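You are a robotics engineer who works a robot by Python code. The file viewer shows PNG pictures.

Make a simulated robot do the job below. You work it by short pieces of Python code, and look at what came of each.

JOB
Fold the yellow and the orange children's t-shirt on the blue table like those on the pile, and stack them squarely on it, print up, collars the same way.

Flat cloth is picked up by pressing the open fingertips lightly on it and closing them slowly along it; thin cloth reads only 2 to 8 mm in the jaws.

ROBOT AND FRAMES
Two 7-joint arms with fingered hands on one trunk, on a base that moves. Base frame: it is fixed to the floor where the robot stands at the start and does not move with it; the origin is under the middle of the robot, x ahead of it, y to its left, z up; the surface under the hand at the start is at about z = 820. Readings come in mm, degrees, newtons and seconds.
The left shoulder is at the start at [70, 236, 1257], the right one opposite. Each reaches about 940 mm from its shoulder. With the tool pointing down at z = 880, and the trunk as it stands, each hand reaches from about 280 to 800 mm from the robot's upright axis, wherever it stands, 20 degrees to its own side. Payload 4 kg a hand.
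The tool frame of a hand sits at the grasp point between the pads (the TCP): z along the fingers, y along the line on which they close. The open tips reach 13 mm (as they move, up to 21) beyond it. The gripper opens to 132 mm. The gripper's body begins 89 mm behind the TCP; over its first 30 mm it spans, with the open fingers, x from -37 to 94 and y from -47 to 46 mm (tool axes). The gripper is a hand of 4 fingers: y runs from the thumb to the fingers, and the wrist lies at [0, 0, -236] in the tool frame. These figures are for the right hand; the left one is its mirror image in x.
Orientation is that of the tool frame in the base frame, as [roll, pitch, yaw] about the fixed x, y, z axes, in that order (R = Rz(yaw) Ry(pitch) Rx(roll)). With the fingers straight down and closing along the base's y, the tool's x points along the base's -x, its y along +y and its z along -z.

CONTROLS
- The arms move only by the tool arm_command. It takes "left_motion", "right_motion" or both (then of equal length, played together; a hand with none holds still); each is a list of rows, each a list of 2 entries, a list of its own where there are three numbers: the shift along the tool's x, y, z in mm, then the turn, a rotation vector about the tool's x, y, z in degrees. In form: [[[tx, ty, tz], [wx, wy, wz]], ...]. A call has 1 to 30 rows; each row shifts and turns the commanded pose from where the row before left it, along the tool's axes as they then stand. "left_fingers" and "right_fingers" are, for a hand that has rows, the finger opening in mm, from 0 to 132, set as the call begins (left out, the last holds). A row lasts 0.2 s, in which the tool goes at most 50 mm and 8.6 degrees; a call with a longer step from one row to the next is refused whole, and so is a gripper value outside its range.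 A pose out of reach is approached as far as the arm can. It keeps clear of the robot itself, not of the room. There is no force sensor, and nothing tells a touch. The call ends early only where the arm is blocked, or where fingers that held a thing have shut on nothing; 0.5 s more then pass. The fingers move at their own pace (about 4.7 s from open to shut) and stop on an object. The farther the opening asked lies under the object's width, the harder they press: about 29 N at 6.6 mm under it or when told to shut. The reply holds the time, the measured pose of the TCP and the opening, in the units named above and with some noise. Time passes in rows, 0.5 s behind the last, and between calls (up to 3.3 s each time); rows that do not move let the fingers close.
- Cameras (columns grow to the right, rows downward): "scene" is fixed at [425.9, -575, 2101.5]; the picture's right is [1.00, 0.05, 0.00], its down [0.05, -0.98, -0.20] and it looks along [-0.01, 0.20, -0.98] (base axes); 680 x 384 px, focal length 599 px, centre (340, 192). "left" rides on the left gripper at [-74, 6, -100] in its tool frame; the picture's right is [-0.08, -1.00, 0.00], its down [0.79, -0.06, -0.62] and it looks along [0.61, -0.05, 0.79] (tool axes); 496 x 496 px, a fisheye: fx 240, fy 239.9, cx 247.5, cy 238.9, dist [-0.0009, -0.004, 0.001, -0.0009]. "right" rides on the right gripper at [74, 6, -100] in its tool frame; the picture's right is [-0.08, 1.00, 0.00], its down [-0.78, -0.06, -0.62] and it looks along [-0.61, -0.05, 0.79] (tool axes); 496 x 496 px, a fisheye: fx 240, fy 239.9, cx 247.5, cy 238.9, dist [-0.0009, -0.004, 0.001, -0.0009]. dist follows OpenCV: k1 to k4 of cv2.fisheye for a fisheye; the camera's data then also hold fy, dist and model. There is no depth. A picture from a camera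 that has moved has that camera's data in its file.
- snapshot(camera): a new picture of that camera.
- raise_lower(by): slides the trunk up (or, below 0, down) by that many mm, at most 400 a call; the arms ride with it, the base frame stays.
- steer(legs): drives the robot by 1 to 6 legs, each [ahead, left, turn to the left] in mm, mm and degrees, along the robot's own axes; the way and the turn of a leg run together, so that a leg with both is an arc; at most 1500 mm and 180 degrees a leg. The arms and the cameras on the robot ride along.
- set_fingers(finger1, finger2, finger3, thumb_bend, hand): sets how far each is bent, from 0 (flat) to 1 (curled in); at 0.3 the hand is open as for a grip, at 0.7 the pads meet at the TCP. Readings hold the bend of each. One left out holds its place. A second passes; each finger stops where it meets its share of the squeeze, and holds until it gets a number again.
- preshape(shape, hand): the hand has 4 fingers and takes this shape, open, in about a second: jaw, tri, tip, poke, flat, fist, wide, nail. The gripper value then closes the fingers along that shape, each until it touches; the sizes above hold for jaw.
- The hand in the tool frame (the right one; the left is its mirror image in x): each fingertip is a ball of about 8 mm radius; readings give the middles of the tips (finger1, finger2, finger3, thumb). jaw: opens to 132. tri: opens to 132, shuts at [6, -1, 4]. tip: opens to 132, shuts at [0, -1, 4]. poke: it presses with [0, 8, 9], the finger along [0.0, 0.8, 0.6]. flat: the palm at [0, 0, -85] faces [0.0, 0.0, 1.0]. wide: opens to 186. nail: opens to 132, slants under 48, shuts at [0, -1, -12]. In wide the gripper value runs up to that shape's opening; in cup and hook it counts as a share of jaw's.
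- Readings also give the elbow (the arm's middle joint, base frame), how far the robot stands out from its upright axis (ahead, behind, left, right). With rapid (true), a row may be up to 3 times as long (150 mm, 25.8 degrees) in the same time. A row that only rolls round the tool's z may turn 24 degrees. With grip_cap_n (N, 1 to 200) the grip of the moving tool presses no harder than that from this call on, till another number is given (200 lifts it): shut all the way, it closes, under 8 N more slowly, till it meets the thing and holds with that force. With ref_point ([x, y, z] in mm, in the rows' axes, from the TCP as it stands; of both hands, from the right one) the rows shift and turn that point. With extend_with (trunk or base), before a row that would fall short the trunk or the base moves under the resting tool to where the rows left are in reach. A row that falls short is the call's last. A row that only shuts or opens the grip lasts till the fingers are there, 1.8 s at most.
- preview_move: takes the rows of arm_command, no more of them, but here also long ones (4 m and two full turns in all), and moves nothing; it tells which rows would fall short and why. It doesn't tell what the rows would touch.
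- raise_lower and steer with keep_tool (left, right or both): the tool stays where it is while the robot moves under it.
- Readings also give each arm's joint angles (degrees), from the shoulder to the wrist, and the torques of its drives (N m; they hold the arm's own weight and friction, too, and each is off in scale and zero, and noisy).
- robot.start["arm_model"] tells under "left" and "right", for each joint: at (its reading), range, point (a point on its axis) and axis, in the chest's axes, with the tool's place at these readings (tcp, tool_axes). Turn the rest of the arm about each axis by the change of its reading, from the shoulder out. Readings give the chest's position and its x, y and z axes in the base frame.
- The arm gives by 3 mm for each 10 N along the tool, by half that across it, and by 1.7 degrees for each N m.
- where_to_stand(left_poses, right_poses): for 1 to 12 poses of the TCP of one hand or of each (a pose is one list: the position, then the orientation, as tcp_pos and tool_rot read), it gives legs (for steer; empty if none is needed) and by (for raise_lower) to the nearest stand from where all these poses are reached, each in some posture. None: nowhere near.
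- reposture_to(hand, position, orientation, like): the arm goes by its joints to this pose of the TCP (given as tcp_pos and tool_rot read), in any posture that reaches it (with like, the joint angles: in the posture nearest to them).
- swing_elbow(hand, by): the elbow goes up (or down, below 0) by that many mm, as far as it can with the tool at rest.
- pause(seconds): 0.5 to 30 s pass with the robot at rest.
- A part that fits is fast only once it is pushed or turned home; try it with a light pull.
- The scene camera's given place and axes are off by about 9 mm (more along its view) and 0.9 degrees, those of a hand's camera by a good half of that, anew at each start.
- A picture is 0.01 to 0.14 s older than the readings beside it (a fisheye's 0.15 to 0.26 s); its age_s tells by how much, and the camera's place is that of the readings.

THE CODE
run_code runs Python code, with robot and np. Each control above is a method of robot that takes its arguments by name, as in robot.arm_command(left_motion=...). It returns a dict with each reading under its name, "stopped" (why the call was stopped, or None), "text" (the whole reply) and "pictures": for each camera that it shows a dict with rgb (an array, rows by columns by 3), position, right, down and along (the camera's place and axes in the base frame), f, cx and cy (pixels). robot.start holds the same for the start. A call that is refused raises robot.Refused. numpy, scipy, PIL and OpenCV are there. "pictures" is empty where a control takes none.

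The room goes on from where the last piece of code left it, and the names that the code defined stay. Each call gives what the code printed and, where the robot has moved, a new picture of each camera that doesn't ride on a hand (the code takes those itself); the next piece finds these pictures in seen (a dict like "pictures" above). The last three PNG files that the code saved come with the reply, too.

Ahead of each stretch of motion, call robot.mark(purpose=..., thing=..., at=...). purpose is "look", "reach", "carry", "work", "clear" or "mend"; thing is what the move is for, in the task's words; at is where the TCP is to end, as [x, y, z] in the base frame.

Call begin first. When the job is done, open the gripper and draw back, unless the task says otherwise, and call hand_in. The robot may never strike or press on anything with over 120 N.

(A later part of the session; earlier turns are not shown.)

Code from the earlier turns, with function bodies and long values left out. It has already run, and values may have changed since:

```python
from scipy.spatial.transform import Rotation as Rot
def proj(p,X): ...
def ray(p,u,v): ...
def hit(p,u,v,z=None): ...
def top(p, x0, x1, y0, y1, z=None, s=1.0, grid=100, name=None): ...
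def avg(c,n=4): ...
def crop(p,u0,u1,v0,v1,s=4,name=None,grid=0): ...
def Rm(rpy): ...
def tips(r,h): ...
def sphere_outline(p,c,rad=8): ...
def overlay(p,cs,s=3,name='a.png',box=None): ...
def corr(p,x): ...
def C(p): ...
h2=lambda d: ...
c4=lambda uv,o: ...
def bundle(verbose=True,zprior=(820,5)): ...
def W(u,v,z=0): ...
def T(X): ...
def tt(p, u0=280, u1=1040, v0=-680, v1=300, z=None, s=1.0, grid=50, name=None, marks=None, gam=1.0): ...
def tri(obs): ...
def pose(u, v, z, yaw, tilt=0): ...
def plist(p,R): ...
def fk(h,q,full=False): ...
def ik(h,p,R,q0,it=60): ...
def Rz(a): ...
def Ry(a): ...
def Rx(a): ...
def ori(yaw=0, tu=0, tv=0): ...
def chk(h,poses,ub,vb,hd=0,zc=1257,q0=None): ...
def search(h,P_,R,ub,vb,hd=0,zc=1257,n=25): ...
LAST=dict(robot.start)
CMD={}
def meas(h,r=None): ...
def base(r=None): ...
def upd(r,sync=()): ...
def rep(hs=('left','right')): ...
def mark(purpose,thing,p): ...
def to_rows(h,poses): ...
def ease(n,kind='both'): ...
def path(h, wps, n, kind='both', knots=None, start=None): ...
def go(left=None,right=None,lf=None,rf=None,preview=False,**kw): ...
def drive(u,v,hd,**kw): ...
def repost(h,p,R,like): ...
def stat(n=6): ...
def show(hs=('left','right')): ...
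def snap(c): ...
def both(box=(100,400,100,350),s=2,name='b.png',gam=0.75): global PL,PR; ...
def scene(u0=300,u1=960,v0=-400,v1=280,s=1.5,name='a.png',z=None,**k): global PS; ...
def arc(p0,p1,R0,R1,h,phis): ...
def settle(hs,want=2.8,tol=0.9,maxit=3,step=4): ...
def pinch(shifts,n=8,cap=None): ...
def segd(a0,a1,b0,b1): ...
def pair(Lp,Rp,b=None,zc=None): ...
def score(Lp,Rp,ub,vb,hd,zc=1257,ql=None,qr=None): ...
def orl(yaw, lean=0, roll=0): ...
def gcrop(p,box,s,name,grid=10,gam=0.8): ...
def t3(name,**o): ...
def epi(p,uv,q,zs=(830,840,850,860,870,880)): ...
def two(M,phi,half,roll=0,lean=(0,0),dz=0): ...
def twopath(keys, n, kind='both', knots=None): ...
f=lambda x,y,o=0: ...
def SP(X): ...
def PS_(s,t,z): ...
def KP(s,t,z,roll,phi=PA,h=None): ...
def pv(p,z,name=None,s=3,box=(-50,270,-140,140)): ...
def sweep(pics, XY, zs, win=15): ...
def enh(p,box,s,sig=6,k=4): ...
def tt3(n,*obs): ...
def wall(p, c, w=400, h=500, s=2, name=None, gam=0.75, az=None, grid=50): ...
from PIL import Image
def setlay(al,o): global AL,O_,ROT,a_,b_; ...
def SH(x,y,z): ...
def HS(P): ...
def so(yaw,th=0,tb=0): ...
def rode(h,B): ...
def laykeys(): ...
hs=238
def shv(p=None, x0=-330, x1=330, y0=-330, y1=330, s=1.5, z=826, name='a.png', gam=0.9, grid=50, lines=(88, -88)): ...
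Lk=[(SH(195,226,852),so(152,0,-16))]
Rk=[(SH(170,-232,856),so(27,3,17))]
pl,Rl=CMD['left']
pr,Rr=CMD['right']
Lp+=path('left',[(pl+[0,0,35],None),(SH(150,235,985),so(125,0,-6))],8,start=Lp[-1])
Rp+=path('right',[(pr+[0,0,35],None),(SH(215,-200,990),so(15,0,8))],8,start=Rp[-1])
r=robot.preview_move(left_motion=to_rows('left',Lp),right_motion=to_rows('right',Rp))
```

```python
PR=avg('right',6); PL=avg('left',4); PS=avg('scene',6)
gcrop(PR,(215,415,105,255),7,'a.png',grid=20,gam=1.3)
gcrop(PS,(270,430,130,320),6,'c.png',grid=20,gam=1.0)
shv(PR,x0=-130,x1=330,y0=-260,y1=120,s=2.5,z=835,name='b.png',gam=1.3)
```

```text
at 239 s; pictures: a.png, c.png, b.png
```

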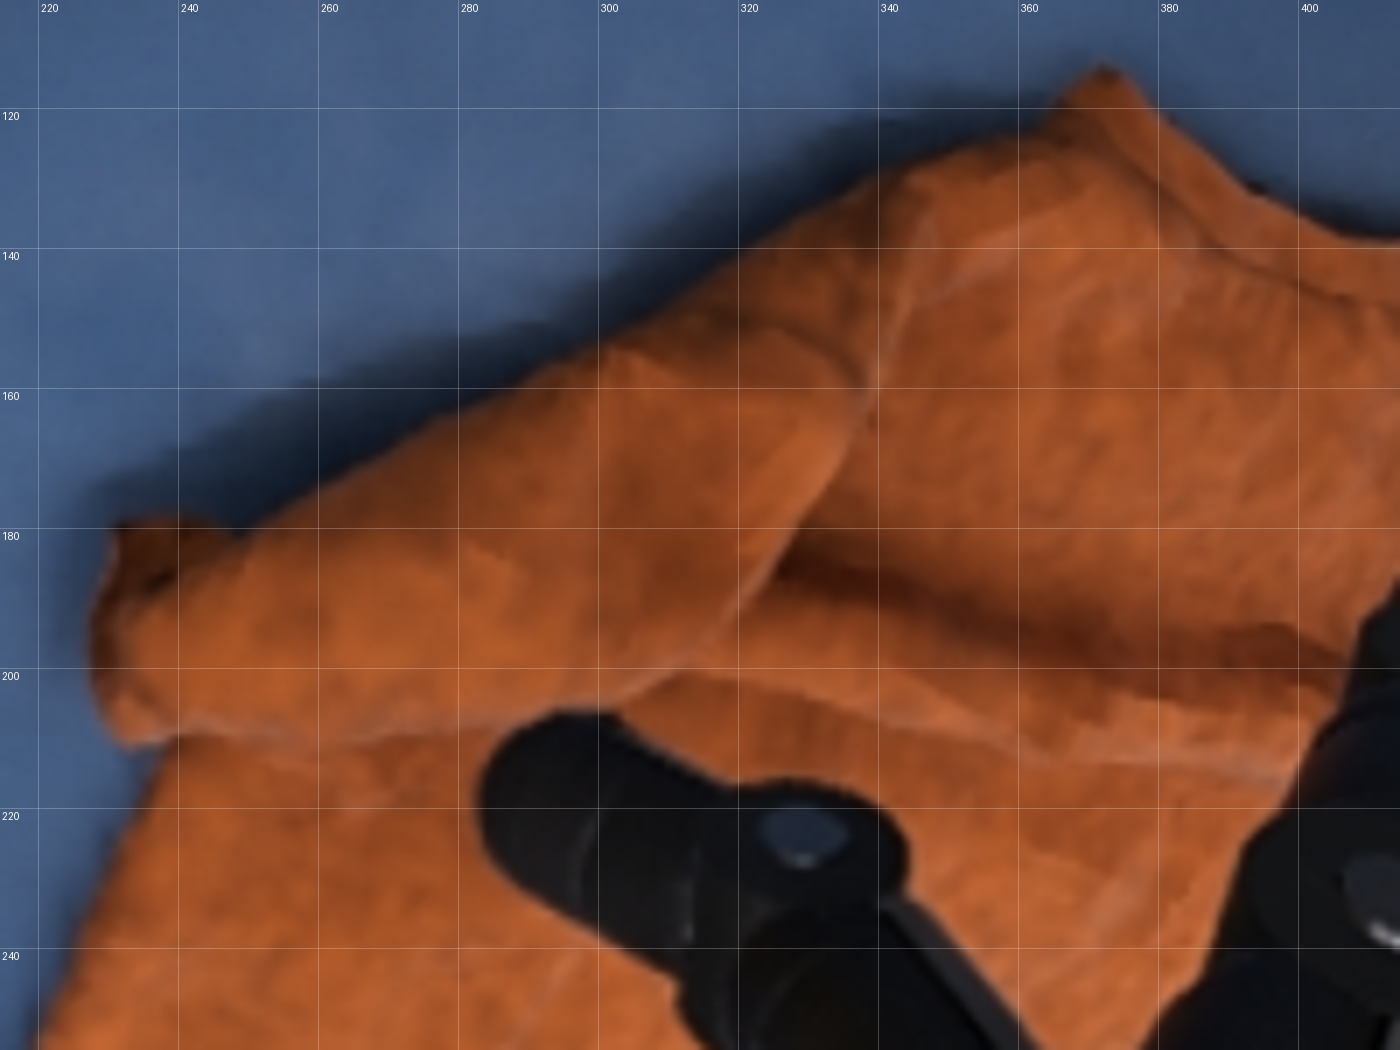

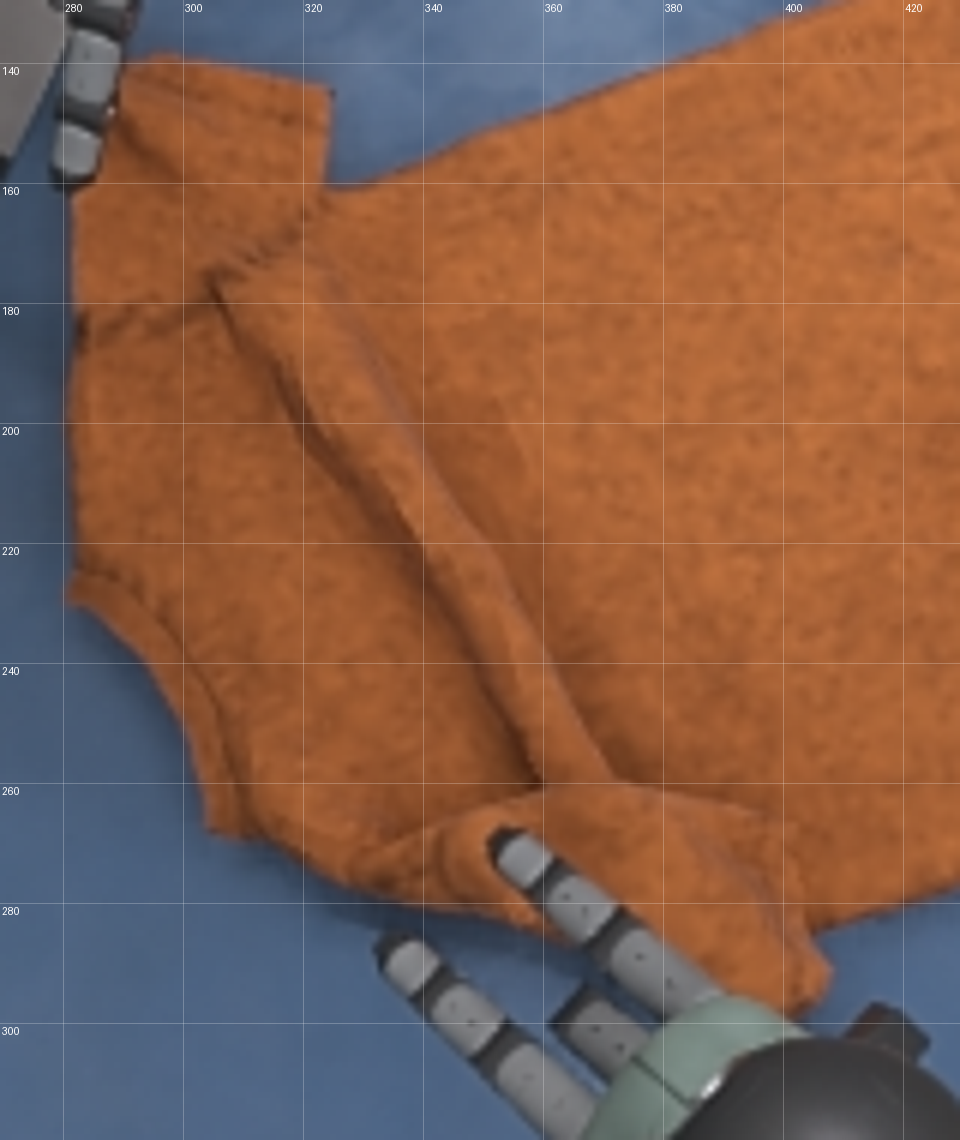

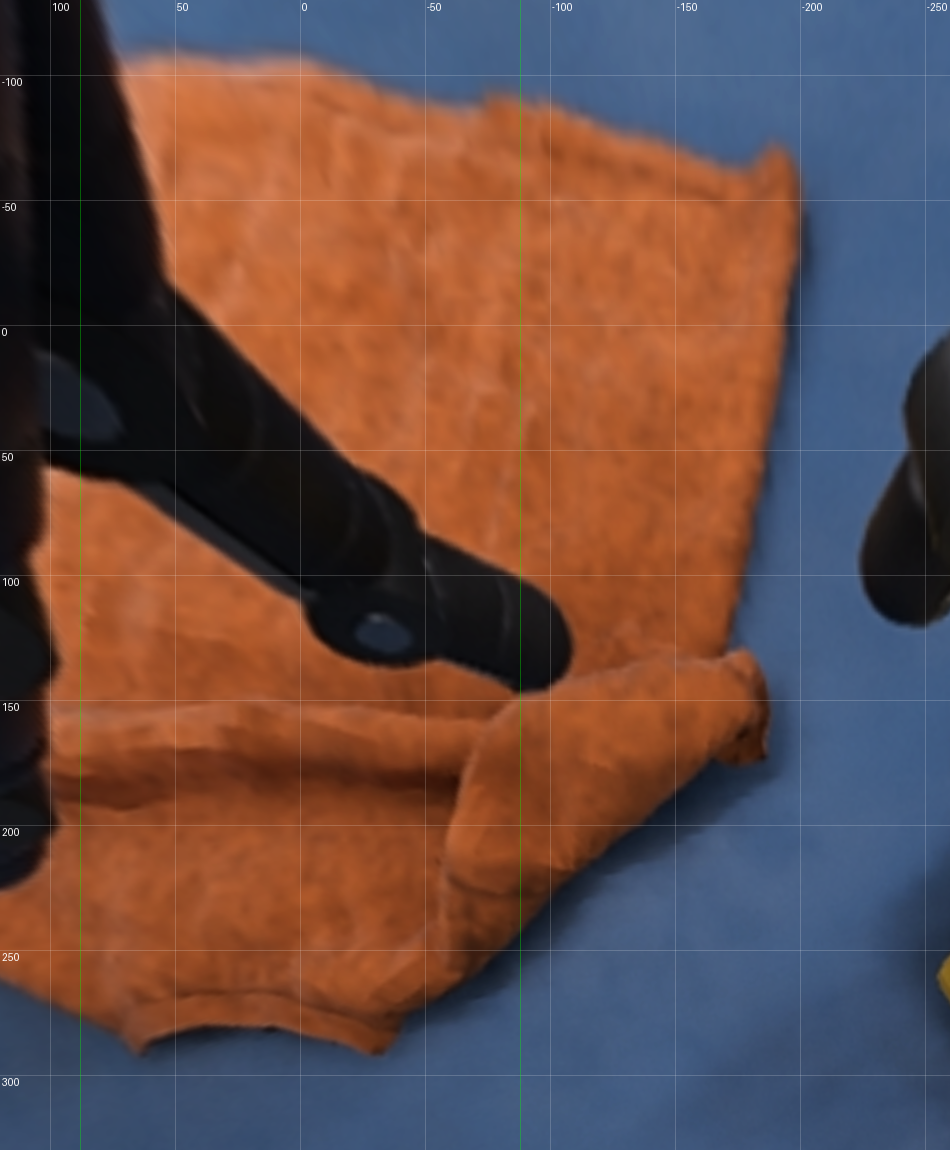

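```python
mark('reach','orange t-shirt sleeve',SH(135,-135,930))
r=drive(182,-100,0,keep_tool='right'); print(base(),r['stopped']); show(['left','right'])
print(HS(CMD['left'][0]).round(0),HS(CMD['right'][0]).round(0),LAST['left_joint angles'],LAST['right_joint angles'],LAST['chest position'])
print(Rot.from_matrix(so(0).T@CMD['left'][1]).as_rotvec(degrees=True).round(0))
```

```text
(np.float64(180.08150674029952), np.float64(-109.33046661449617), 0.0) None
left z 984.7 err [0. 0. 0.] w 51.0 tq [15.41, 0.62, 8.85, 0.4, -0.01, -0.02, -0.22] tips [[102.9, -11.3], [33.3, 4.1], [103.0, -11.7], [-35.2, 4.0]]
right z 990.0 err [0. 0. 0.] w 50.4 tq [18.84, -2.58, 6.96, -3.4, 0.13, 0.12, -0.11] tips [[103.4, -12.1], [32.2, 4.5], [99.1, -8.6], [-35.4, 2.5]]
[108.  91. 985.] [ 220. -204.  990.] [118.1, 14.5, -106.2, 139.7, -60.2, 6.3, 88.7] [126.0, 41.2, -133.2, 110.2, -63.1, 26.5, -6.2] [135.1, -167.3, 1259.1]
[  1.   7. -89.]
at 245 s; pictures: scene
```

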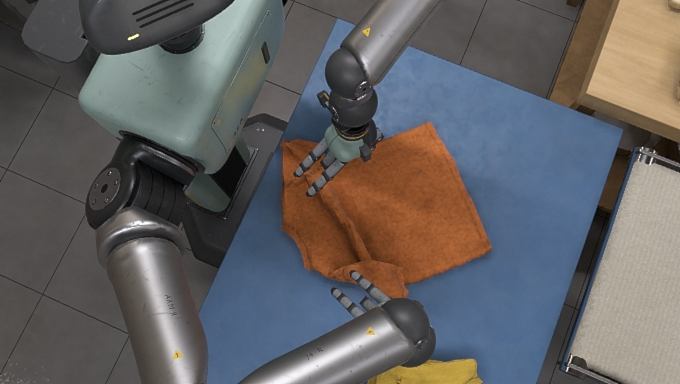

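```python
def sl(yaw,lean=0,roll=0): return Rz(ROT)@orl(yaw,lean,roll)
RL=sl(-10,-12,0); RR=sl(85,8,20)
print('L z axis',HS(O_+RL[:,2]).round(2),'R z axis',HS(O_+RR[:,2]).round(2))
n=13
Lp=path('left',[(SH(5,10,900),RL)],n); Rp=path('right',[(SH(112,-143,920),RR)],n)
pair(Lp[2::5],Rp[2::5])
r=robot.preview_move(left_motion=to_rows('left',Lp),right_motion=to_rows('right',Rp)); print(r['text'][:300])
```

```text
L z axis [ 0.2   0.04 -0.98] R z axis [ 0.33  0.17 -0.93]
L ([112, 19, -107, 135, -62, 5, 63], 0, 0, 9) R ([115, 39, -121, 103, -73, 25, -21], 0, 0, 11) gap 296
L ([102, 26, -109, 122, -63, 6, -6], 0, 0, 21) R ([110, 20, -126, 91, -72, 33, -51], 0, 0, 12) gap 229
L ([98, 25, -111, 108, -64, 11, -52], 0, 0, 20) R ([107, 6, -130, 81, -73, 37, -74], 0, 0, 11) gap 168
every row is in reach
left fingertips at the last pose, as now bent (base frame): [[533.0, -161.0, 907.0], [538.0, -236.0, 895.0], [492.0, -180.0, 917.0], [566.0, -297.0, 897.0]]
right fingertips at the last pose, as now bent (base frame): [[482.0, -521.0, 963.0], [522.0, -468.0, 927.0], [463.0, -47
at 245 s; pictures: scene
```

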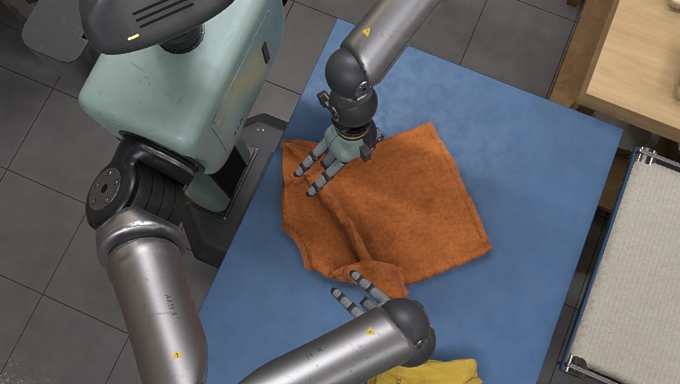

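```python
mark('reach','orange t-shirt sleeve',SH(135,-140,846))
go(Lp,Rp,lf=125,rf=50); show(['left','right'])
PL=avg('left',4); PR=avg('right',4); PS=avg('scene',3)
Image.fromarray(np.hstack([PL['rgb'],PR['rgb']])).resize((1800,900),Image.LANCZOS).save('b.png')
gcrop(PR,(150,390,120,300),6,'a.png',grid=20,gam=1.2)
```

```text
Traceback (most recent call last):
  File "code112", line 2, in <module>
    go(Lp,Rp,lf=125,rf=50); show(['left','right'])
    ~~^^^^^^^^^^^^^^^^^^^^
  File "code10", line 49, in go
    r=robot.arm_command(**a); upd(r)
Refused: row 5 steps farther than a row can; nothing moved
at 245 s; pictures: scene
```

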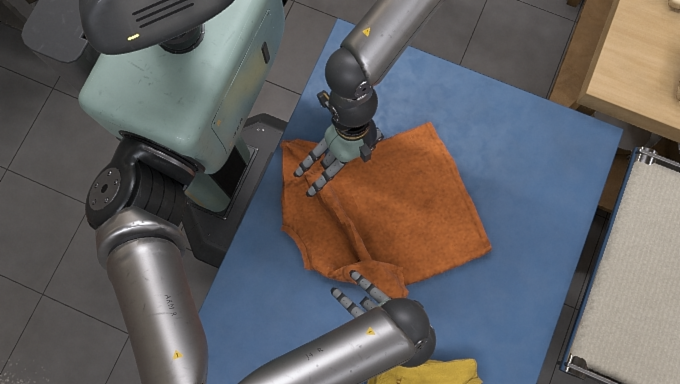

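```python
n=17
Lp=path('left',[(SH(5,10,900),RL)],n); Rp=path('right',[(SH(112,-143,920),RR)],n)
go(Lp,Rp,lf=125,rf=50); show(['left','right'])
PL=avg('left',4); PR=avg('right',4); PS=avg('scene',3)
Image.fromarray(np.hstack([PL['rgb'],PR['rgb']])).resize((1800,900),Image.LANCZOS).save('b.png')
gcrop(PR,(150,390,120,300),6,'a.png',grid=20,gam=1.2)
```

```text
left z 900.0 err [-0.2 -0.9  0.8] w 125.8 tq [19.43, -0.44, 9.97, -0.53, -0.11, 0.16, -0.17] tips [[102.9, -11.3], [70.8, 4.9], [103.0, -11.7], [-72.0, 3.8]]
right z 920.0 err [-0.1 -0.7  0.2] w 50.4 tq [22.85, 2.04, 5.38, -4.12, -0.47, 0.16, -0.04] tips [[103.4, -12.1], [32.2, 4.5], [99.1, -8.6], [-35.4, 2.5]]
at 249 s; pictures: scene, b.png, a.png
```

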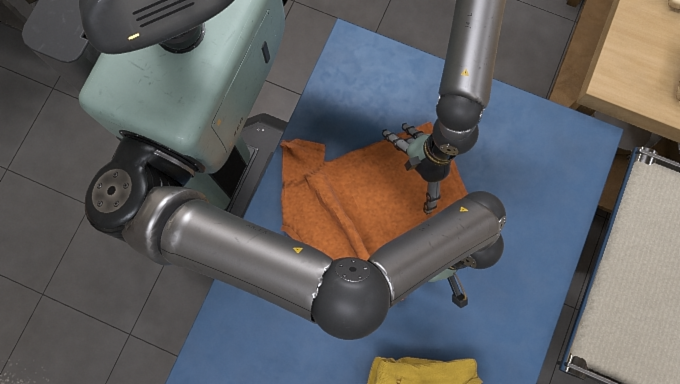

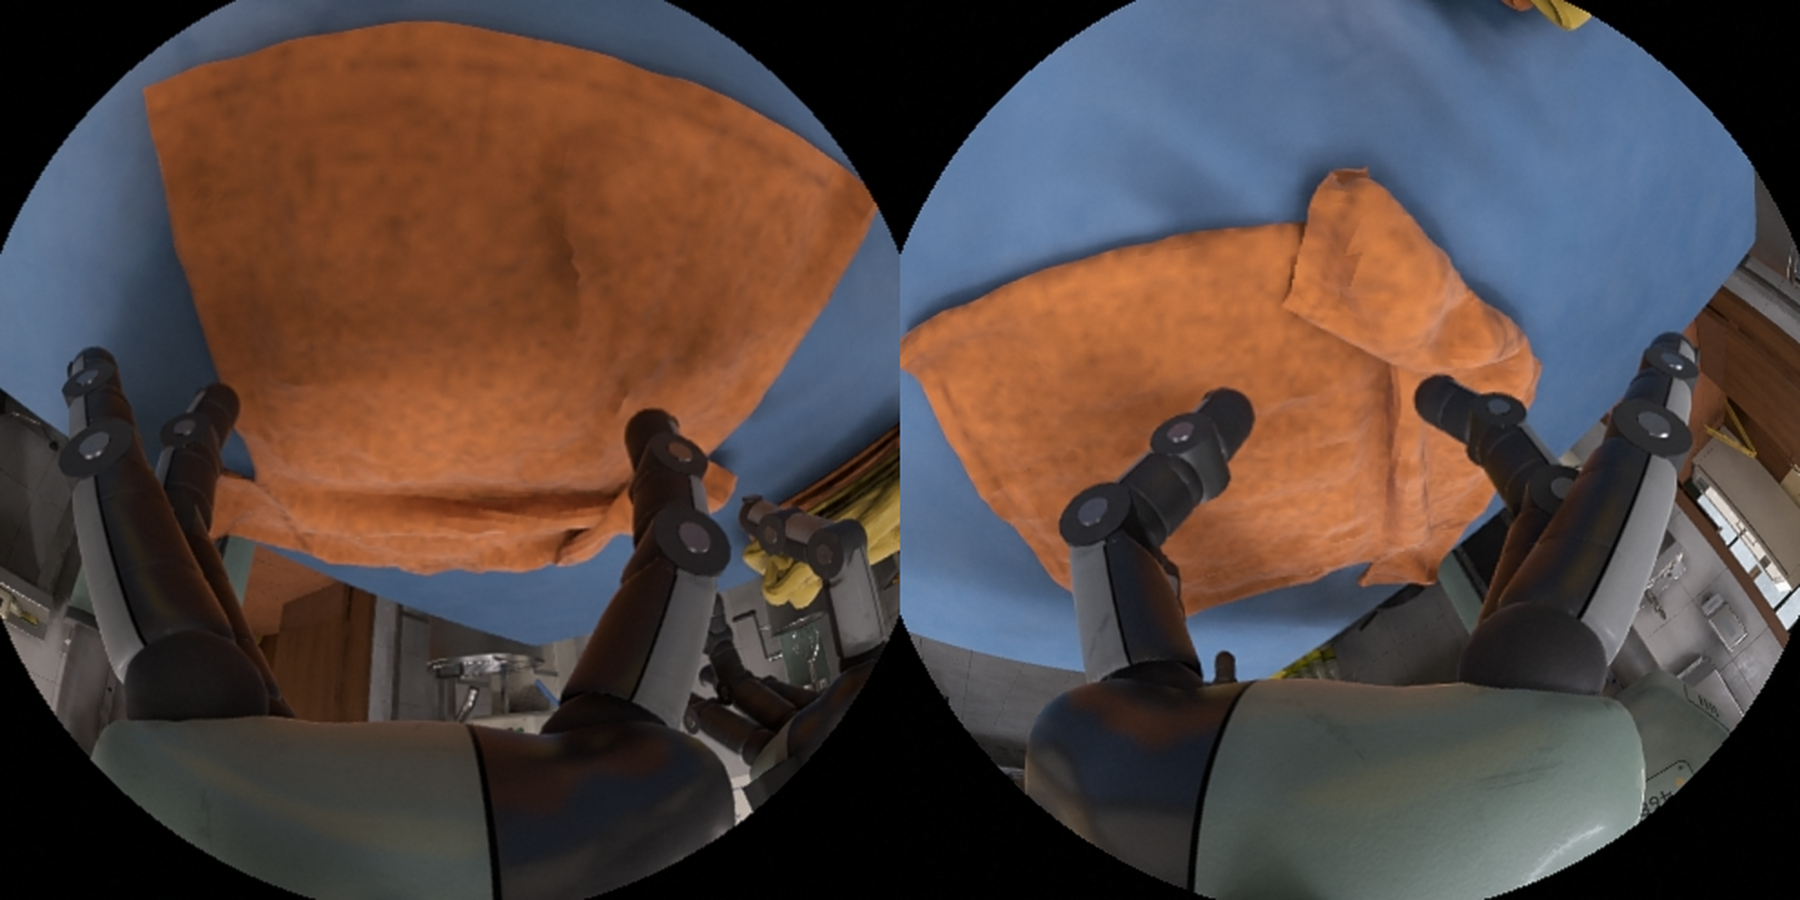

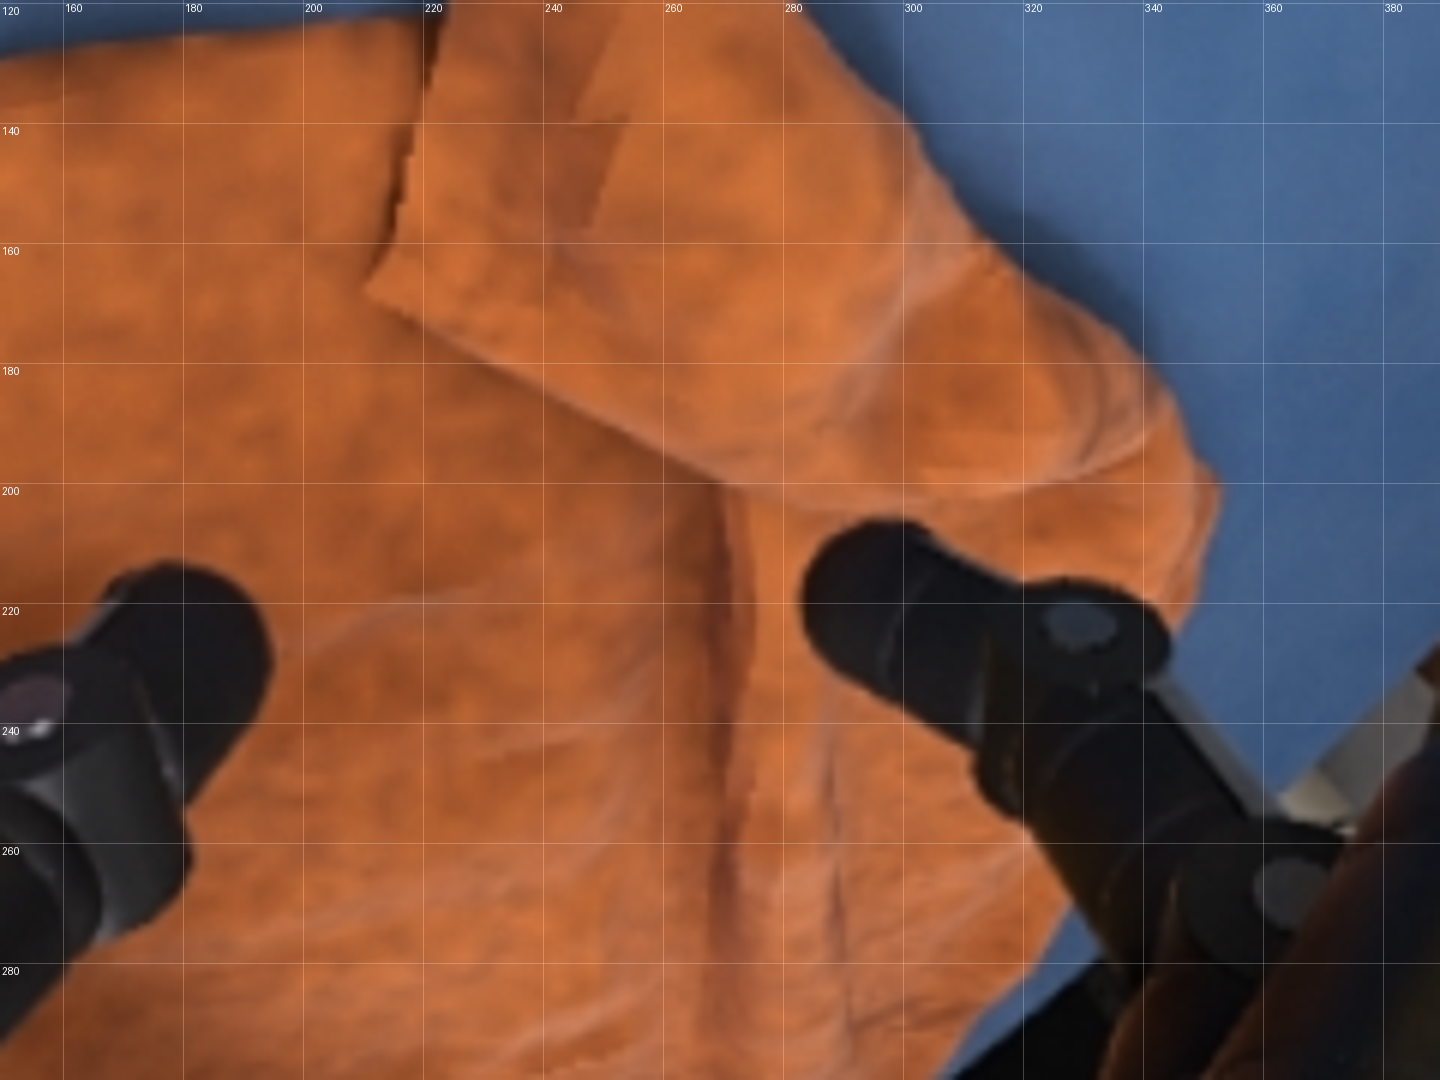

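```python
print(HS(t3('tip',r=(210,168),s=(396.5,265))).round(0))
print(HS(t3('shoulder',r=(326,199),s=(344,266))).round(0))
print(HS(t3('collarR',r=(353,200),s=(304,268))).round(0))
for nm,xy in dict(tip=(210,168),edge=(262,195),cuff=(222,125),mid=(245,155),out=(240,95)).items(): print(nm,[HS(T(hit(C(PR),*xy,z))).round(0).tolist() for z in (830,840,850,865)])
gcrop(PL,(280,420,230,330),9,'a.png',grid=10,gam=0.9)
for nm,P in dict(a=SH(122,-135,835),b=SH(122,-135,850),c=SH(150,-100,865)).items(): print(nm,proj(C(PL),W(*P)).round(0))
```

```text
tip [ 651. -224.  800.] [2.3, 2.3]
[ 122. -121.  800.]
shoulder [ 549. -279.  847.] [1.8, 1.8]
[225. -69. 847.]
collarR [ 471. -312.  821.] [0.1, 0.1]
[297. -23. 821.]
tip [[116.0, -136.0, 830.0], [115.0, -141.0, 840.0], [114.0, -147.0, 850.0], [113.0, -155.0, 865.0]]
edge [[159.0, -89.0, 830.0], [156.0, -97.0, 840.0], [152.0, -105.0, 850.0], [147.0, -117.0, 865.0]]
cuff [[134.0, -170.0, 830.0], [132.0, -174.0, 840.0], [130.0, -177.0, 850.0], [127.0, -183.0, 865.0]]
mid [[149.0, -138.0, 830.0], [146.0, -143.0, 840.0], [143.0, -148.0, 850.0], [139.0, -156.0, 865.0]]
out [[153.0, -191.0, 830.0], [150.0, -194.0, 840.0], [147.0, -196.0, 850.0], [142.0, -200.0, 865.0]]
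a [379. 253.]
b [383. 264.]
c [351. 291.]
at 249 s; pictures: a.png
```

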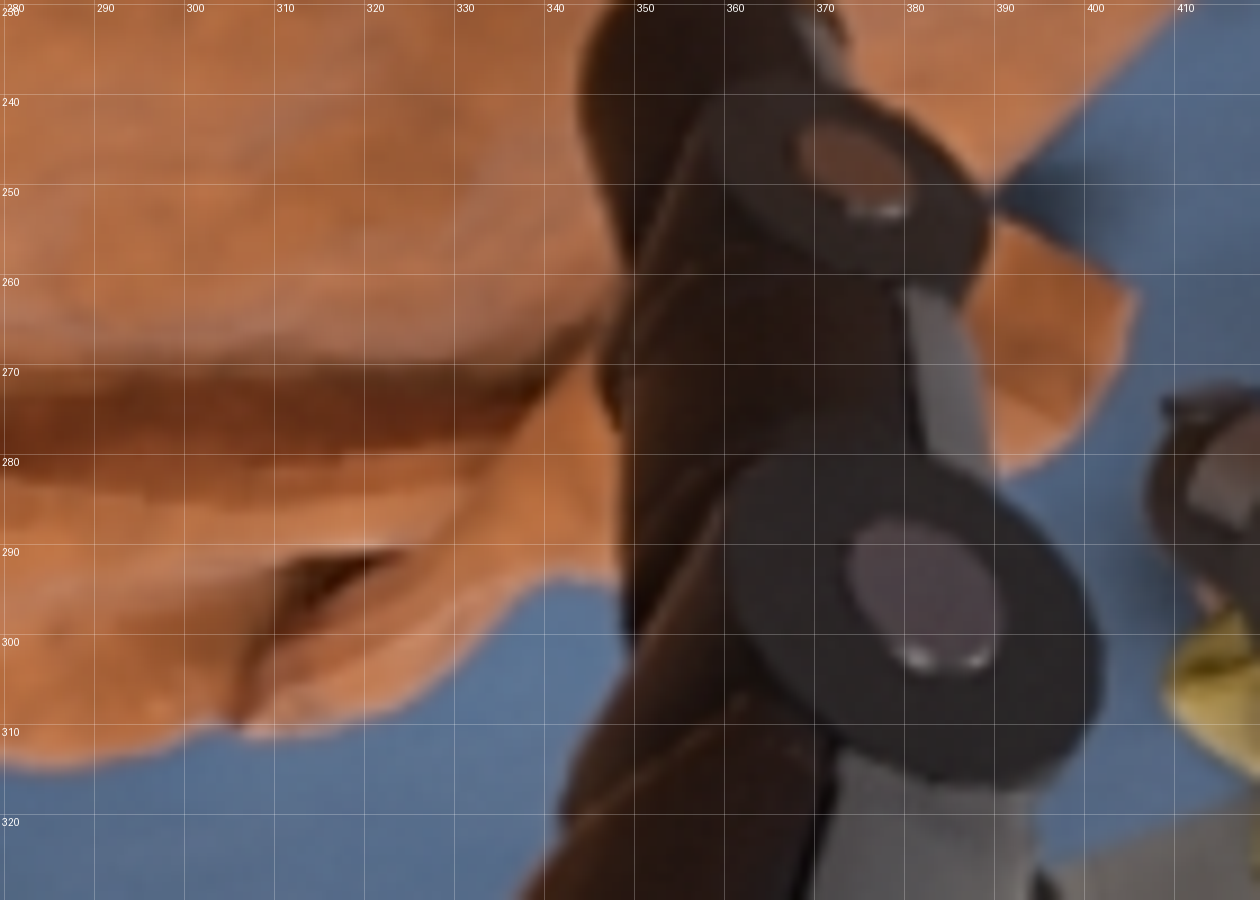

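```python
RR=sl(96,4,19)
th=np.array([0,-28,3.5]); pth=SH(99,-132,834.5); pR=pth-RR@th
print(HS(pR).round(1),HS(pR+RR@[0,25,5]).round(1),HS(pR+RR@[23,102,-11]).round(1),HS(pR+RR@[23,78,4]).round(1))
n=8
Lp=path('left',[(SH(12,0,850),None),(SH(13,0,832.5),None)],n,'out'); Rp=path('right',[(pR+[0,0,25],RR),(pR,RR)],n,'out')
go(Lp,Rp,rf=36); show(['left','right'])
settle(['left'],want=2.5)
PL=avg('left',2); PR=avg('right',3)
gcrop(PR,(150,390,150,330),6,'a.png',grid=20,gam=1.1)
```

```text
[ 124.1 -135.2  846.9] [ 149.3 -137.8  850.3] [ 214.2 -169.7  888.9] [ 196.6 -166.5  866.9]
left z 832.5 err [-0.4 -0.9  0.6] w 125.8 tq [20.31, -0.13, 9.99, 1.38, 0.08, 0.41, -0.23] tips [[102.9, -11.3], [70.8, 4.9], [103.0, -11.7], [-72.0, 3.8]]
right z 846.9 err [-0.2 -0.5  0.4] w 35.1 tq [21.4, 1.83, 5.49, -2.51, -0.34, 0.06, -0.07] tips [[96.7, -6.7], [26.5, 4.9], [101.6, -12.0], [-27.1, 3.8]]
left z 829.6 err [-0.6 -0.7  2.4] w 125.2 tq [18.09, -0.29, 8.62, 1.06, -0.08, -0.03, -0.28] tips [[102.9, -11.3], [70.8, 4.9], [103.0, -11.7], [-73.5, 5.0]]
at 252 s; pictures: scene, a.png
```

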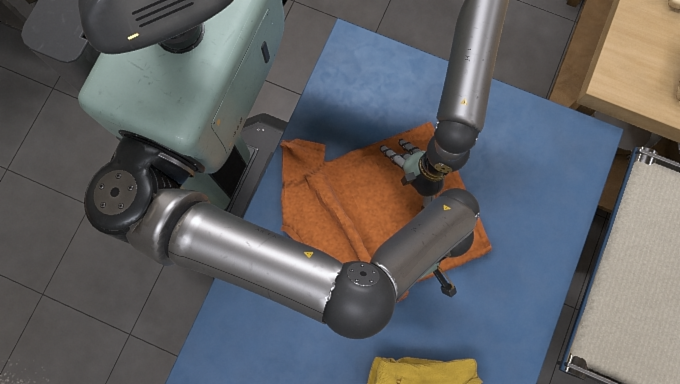

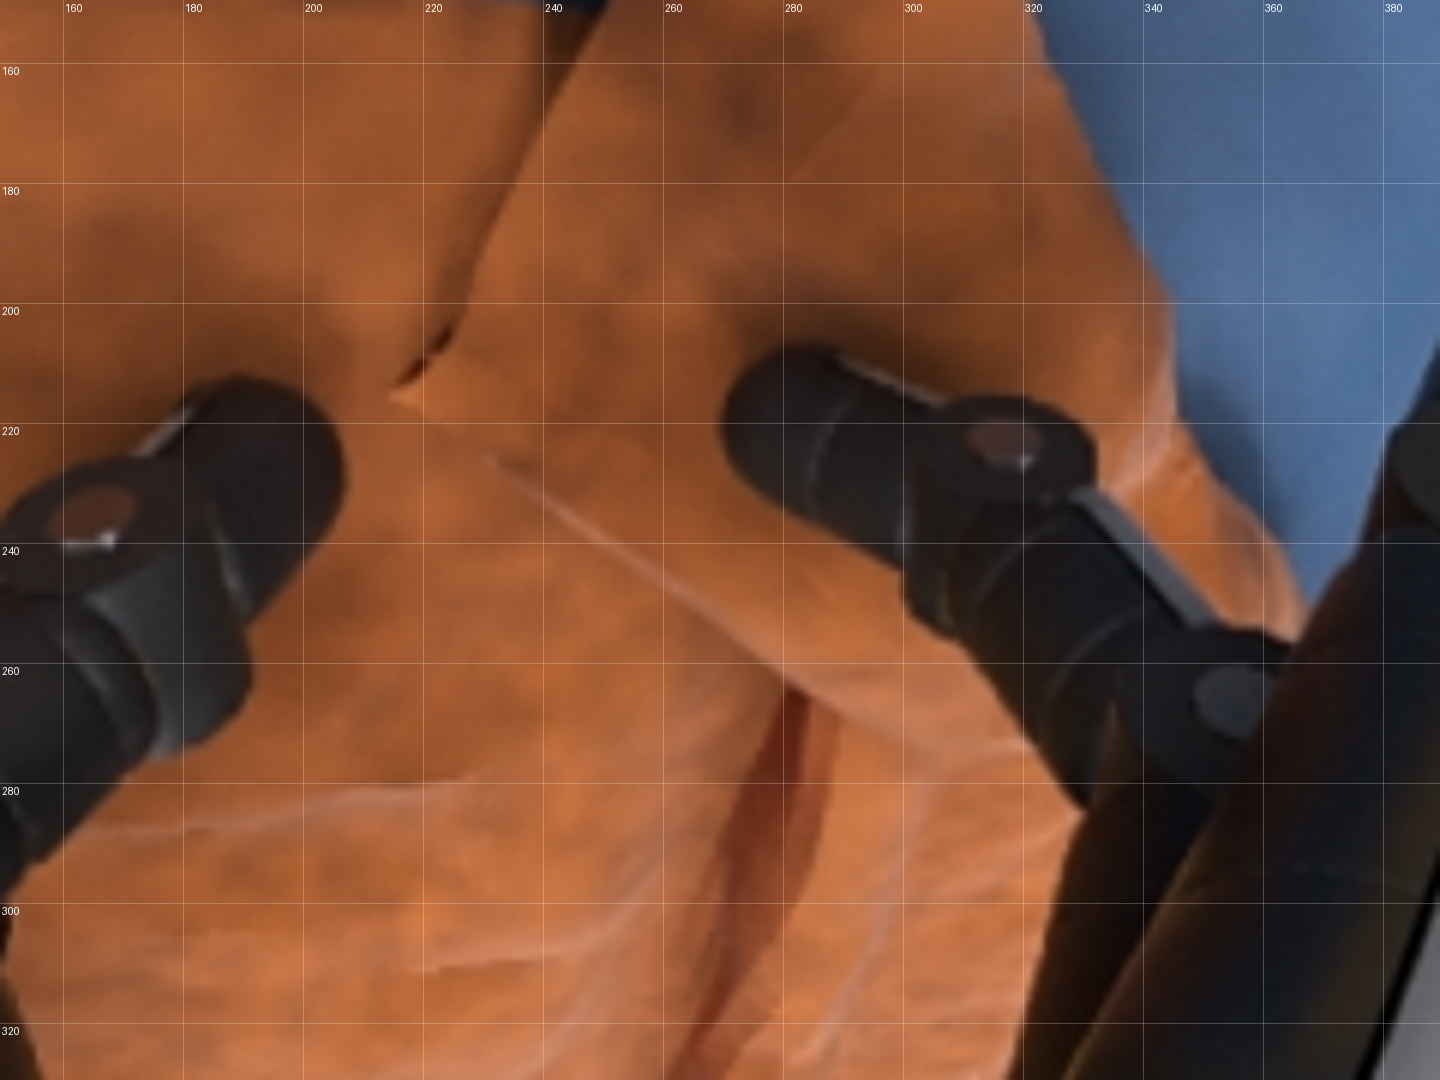

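```python
mark('work','orange t-shirt sleeve',SH(150,-145,890))
d=SH(17,-3,-6)-SH(0,0,0)
pinch({'right':d},8)
PR=avg('right',2); A=gcrop(PR,(160,360,140,300),4,None,grid=20,gam=1.1)
Rp=path('right',[(SH(152,-147,888),None)],5)
go(None,Rp); show(['right'])
PR=avg('right',2); B=gcrop(PR,(160,360,140,300),4,None,grid=20,gam=1.1)
Image.fromarray(np.hstack([np.array(A),np.array(B)])).save('a.png')
both((20,490,60,420),2,'b.png',gam=1)
```

```text
right z 840.9 err [0.1 0.7 1.4] w 0.0 tq [19.83, 1.63, 3.58, -2.17, -0.92, -0.02, -0.06] tips [[97.5, -8.0], [4.9, 7.7], [102.7, -12.9], [-11.0, 3.4]]
right z 888.0 err [-1.  -1.3 -0.4] w 0.0 tq [21.47, 0.7, 5.4, -3.14, -0.68, 0.19, -0.14] tips [[87.5, -0.5], [4.6, 5.9], [77.5, 2.9], [-11.0, 3.4]]
at 256 s; pictures: scene, a.png, b.png
```

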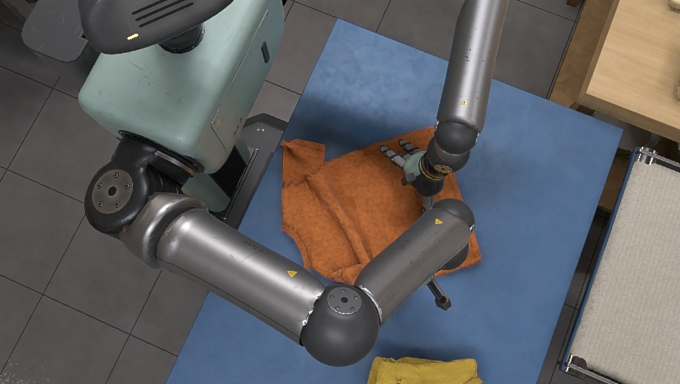

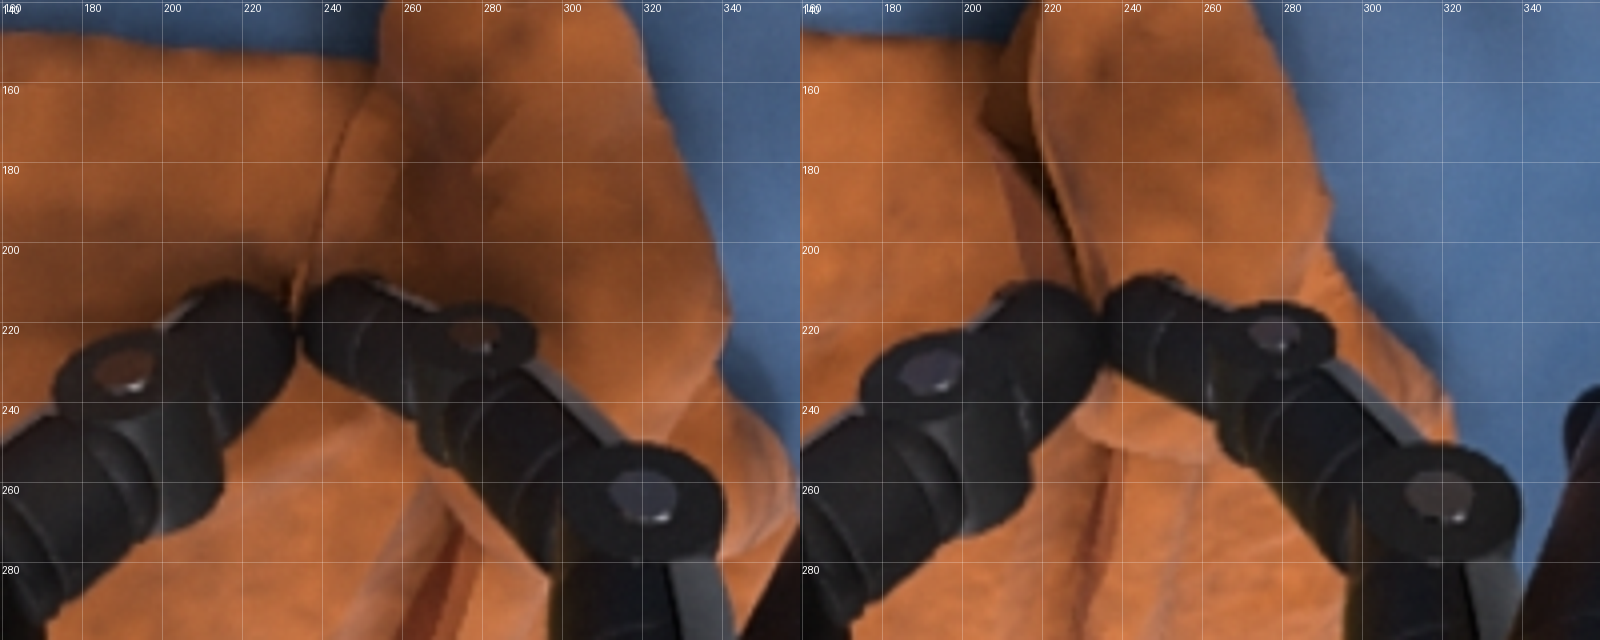

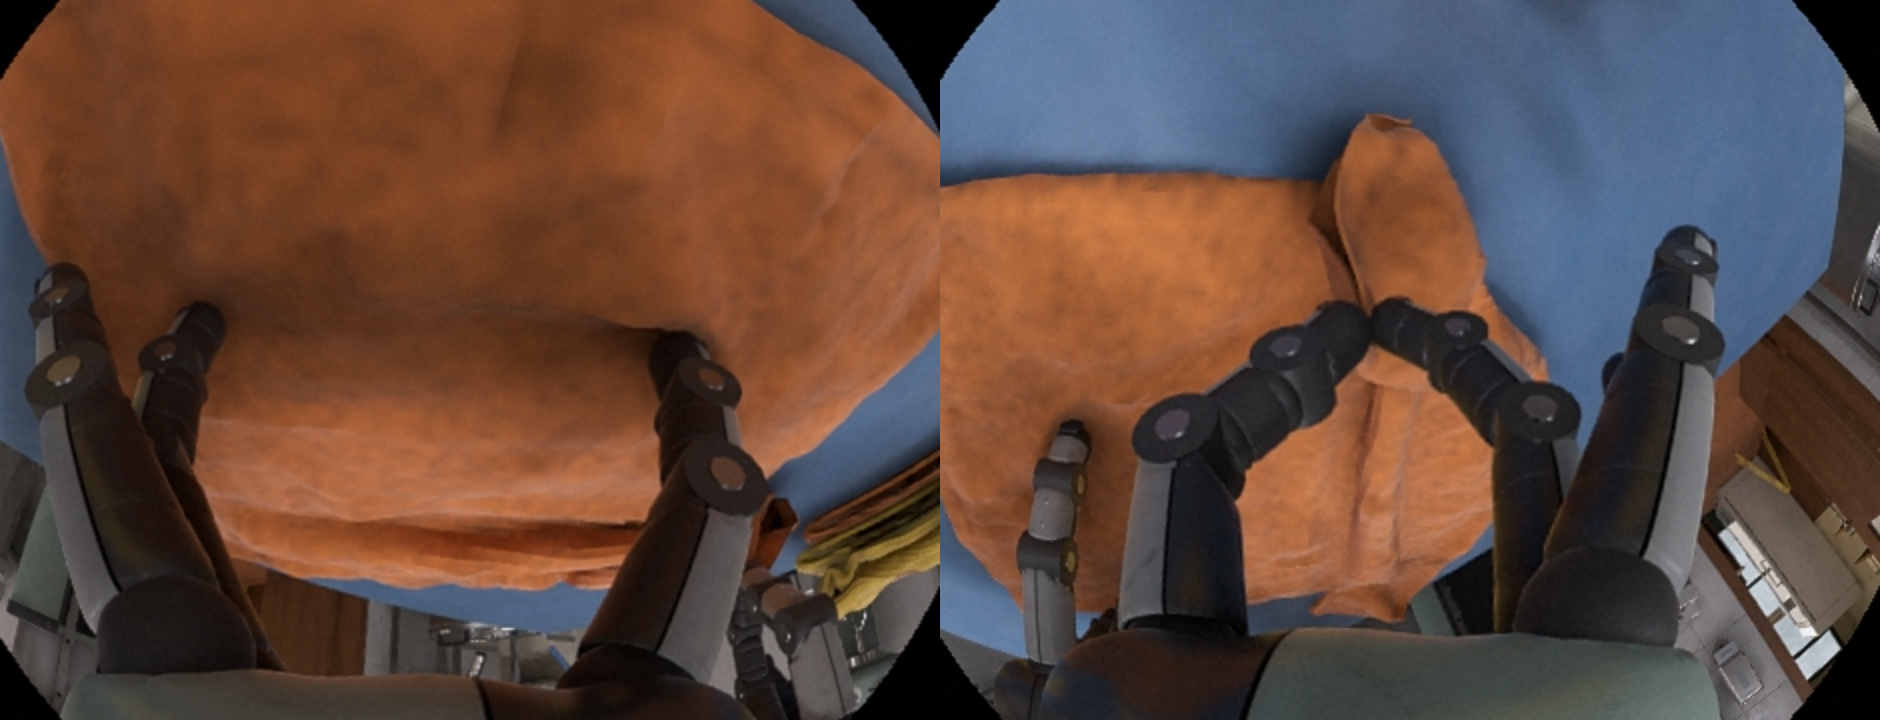

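```python
n=9
pl=CMD['left'][0]
Lp=path('left',[(pl+SH(-62,2,0)-SH(0,0,0),None)],n)
Rp=path('right',[(SH(150,-168,898),sl(100,4,17)),(SH(138,-196,885),sl(105,4,15))],n)
mark('work','orange t-shirt sleeve',Rp[-1][0])
go(Lp,Rp); show(['left','right'])
PS=avg('scene',3); shv(x0=-230,x1=400); both((20,490,40,420),2,'b.png',gam=1)
```

```text
left z 829.6 err [-1.4 -1.4  1.9] w 124.6 tq [18.95, -0.44, 9.24, 0.74, -0.12, -0.36, -0.29] tips [[102.9, -11.3], [70.9, 5.1], [103.0, -11.7], [-72.0, 3.4]]
right z 885.0 err [-1.2 -0.7 -0.5] w 0.0 tq [22.7, 0.79, 5.44, -3.65, -0.47, -0.04, -0.11] tips [[87.5, -0.5], [4.6, 5.9], [77.5, 2.9], [-10.4, 3.2]]
at 259 s; pictures: scene, a.png, b.png
```

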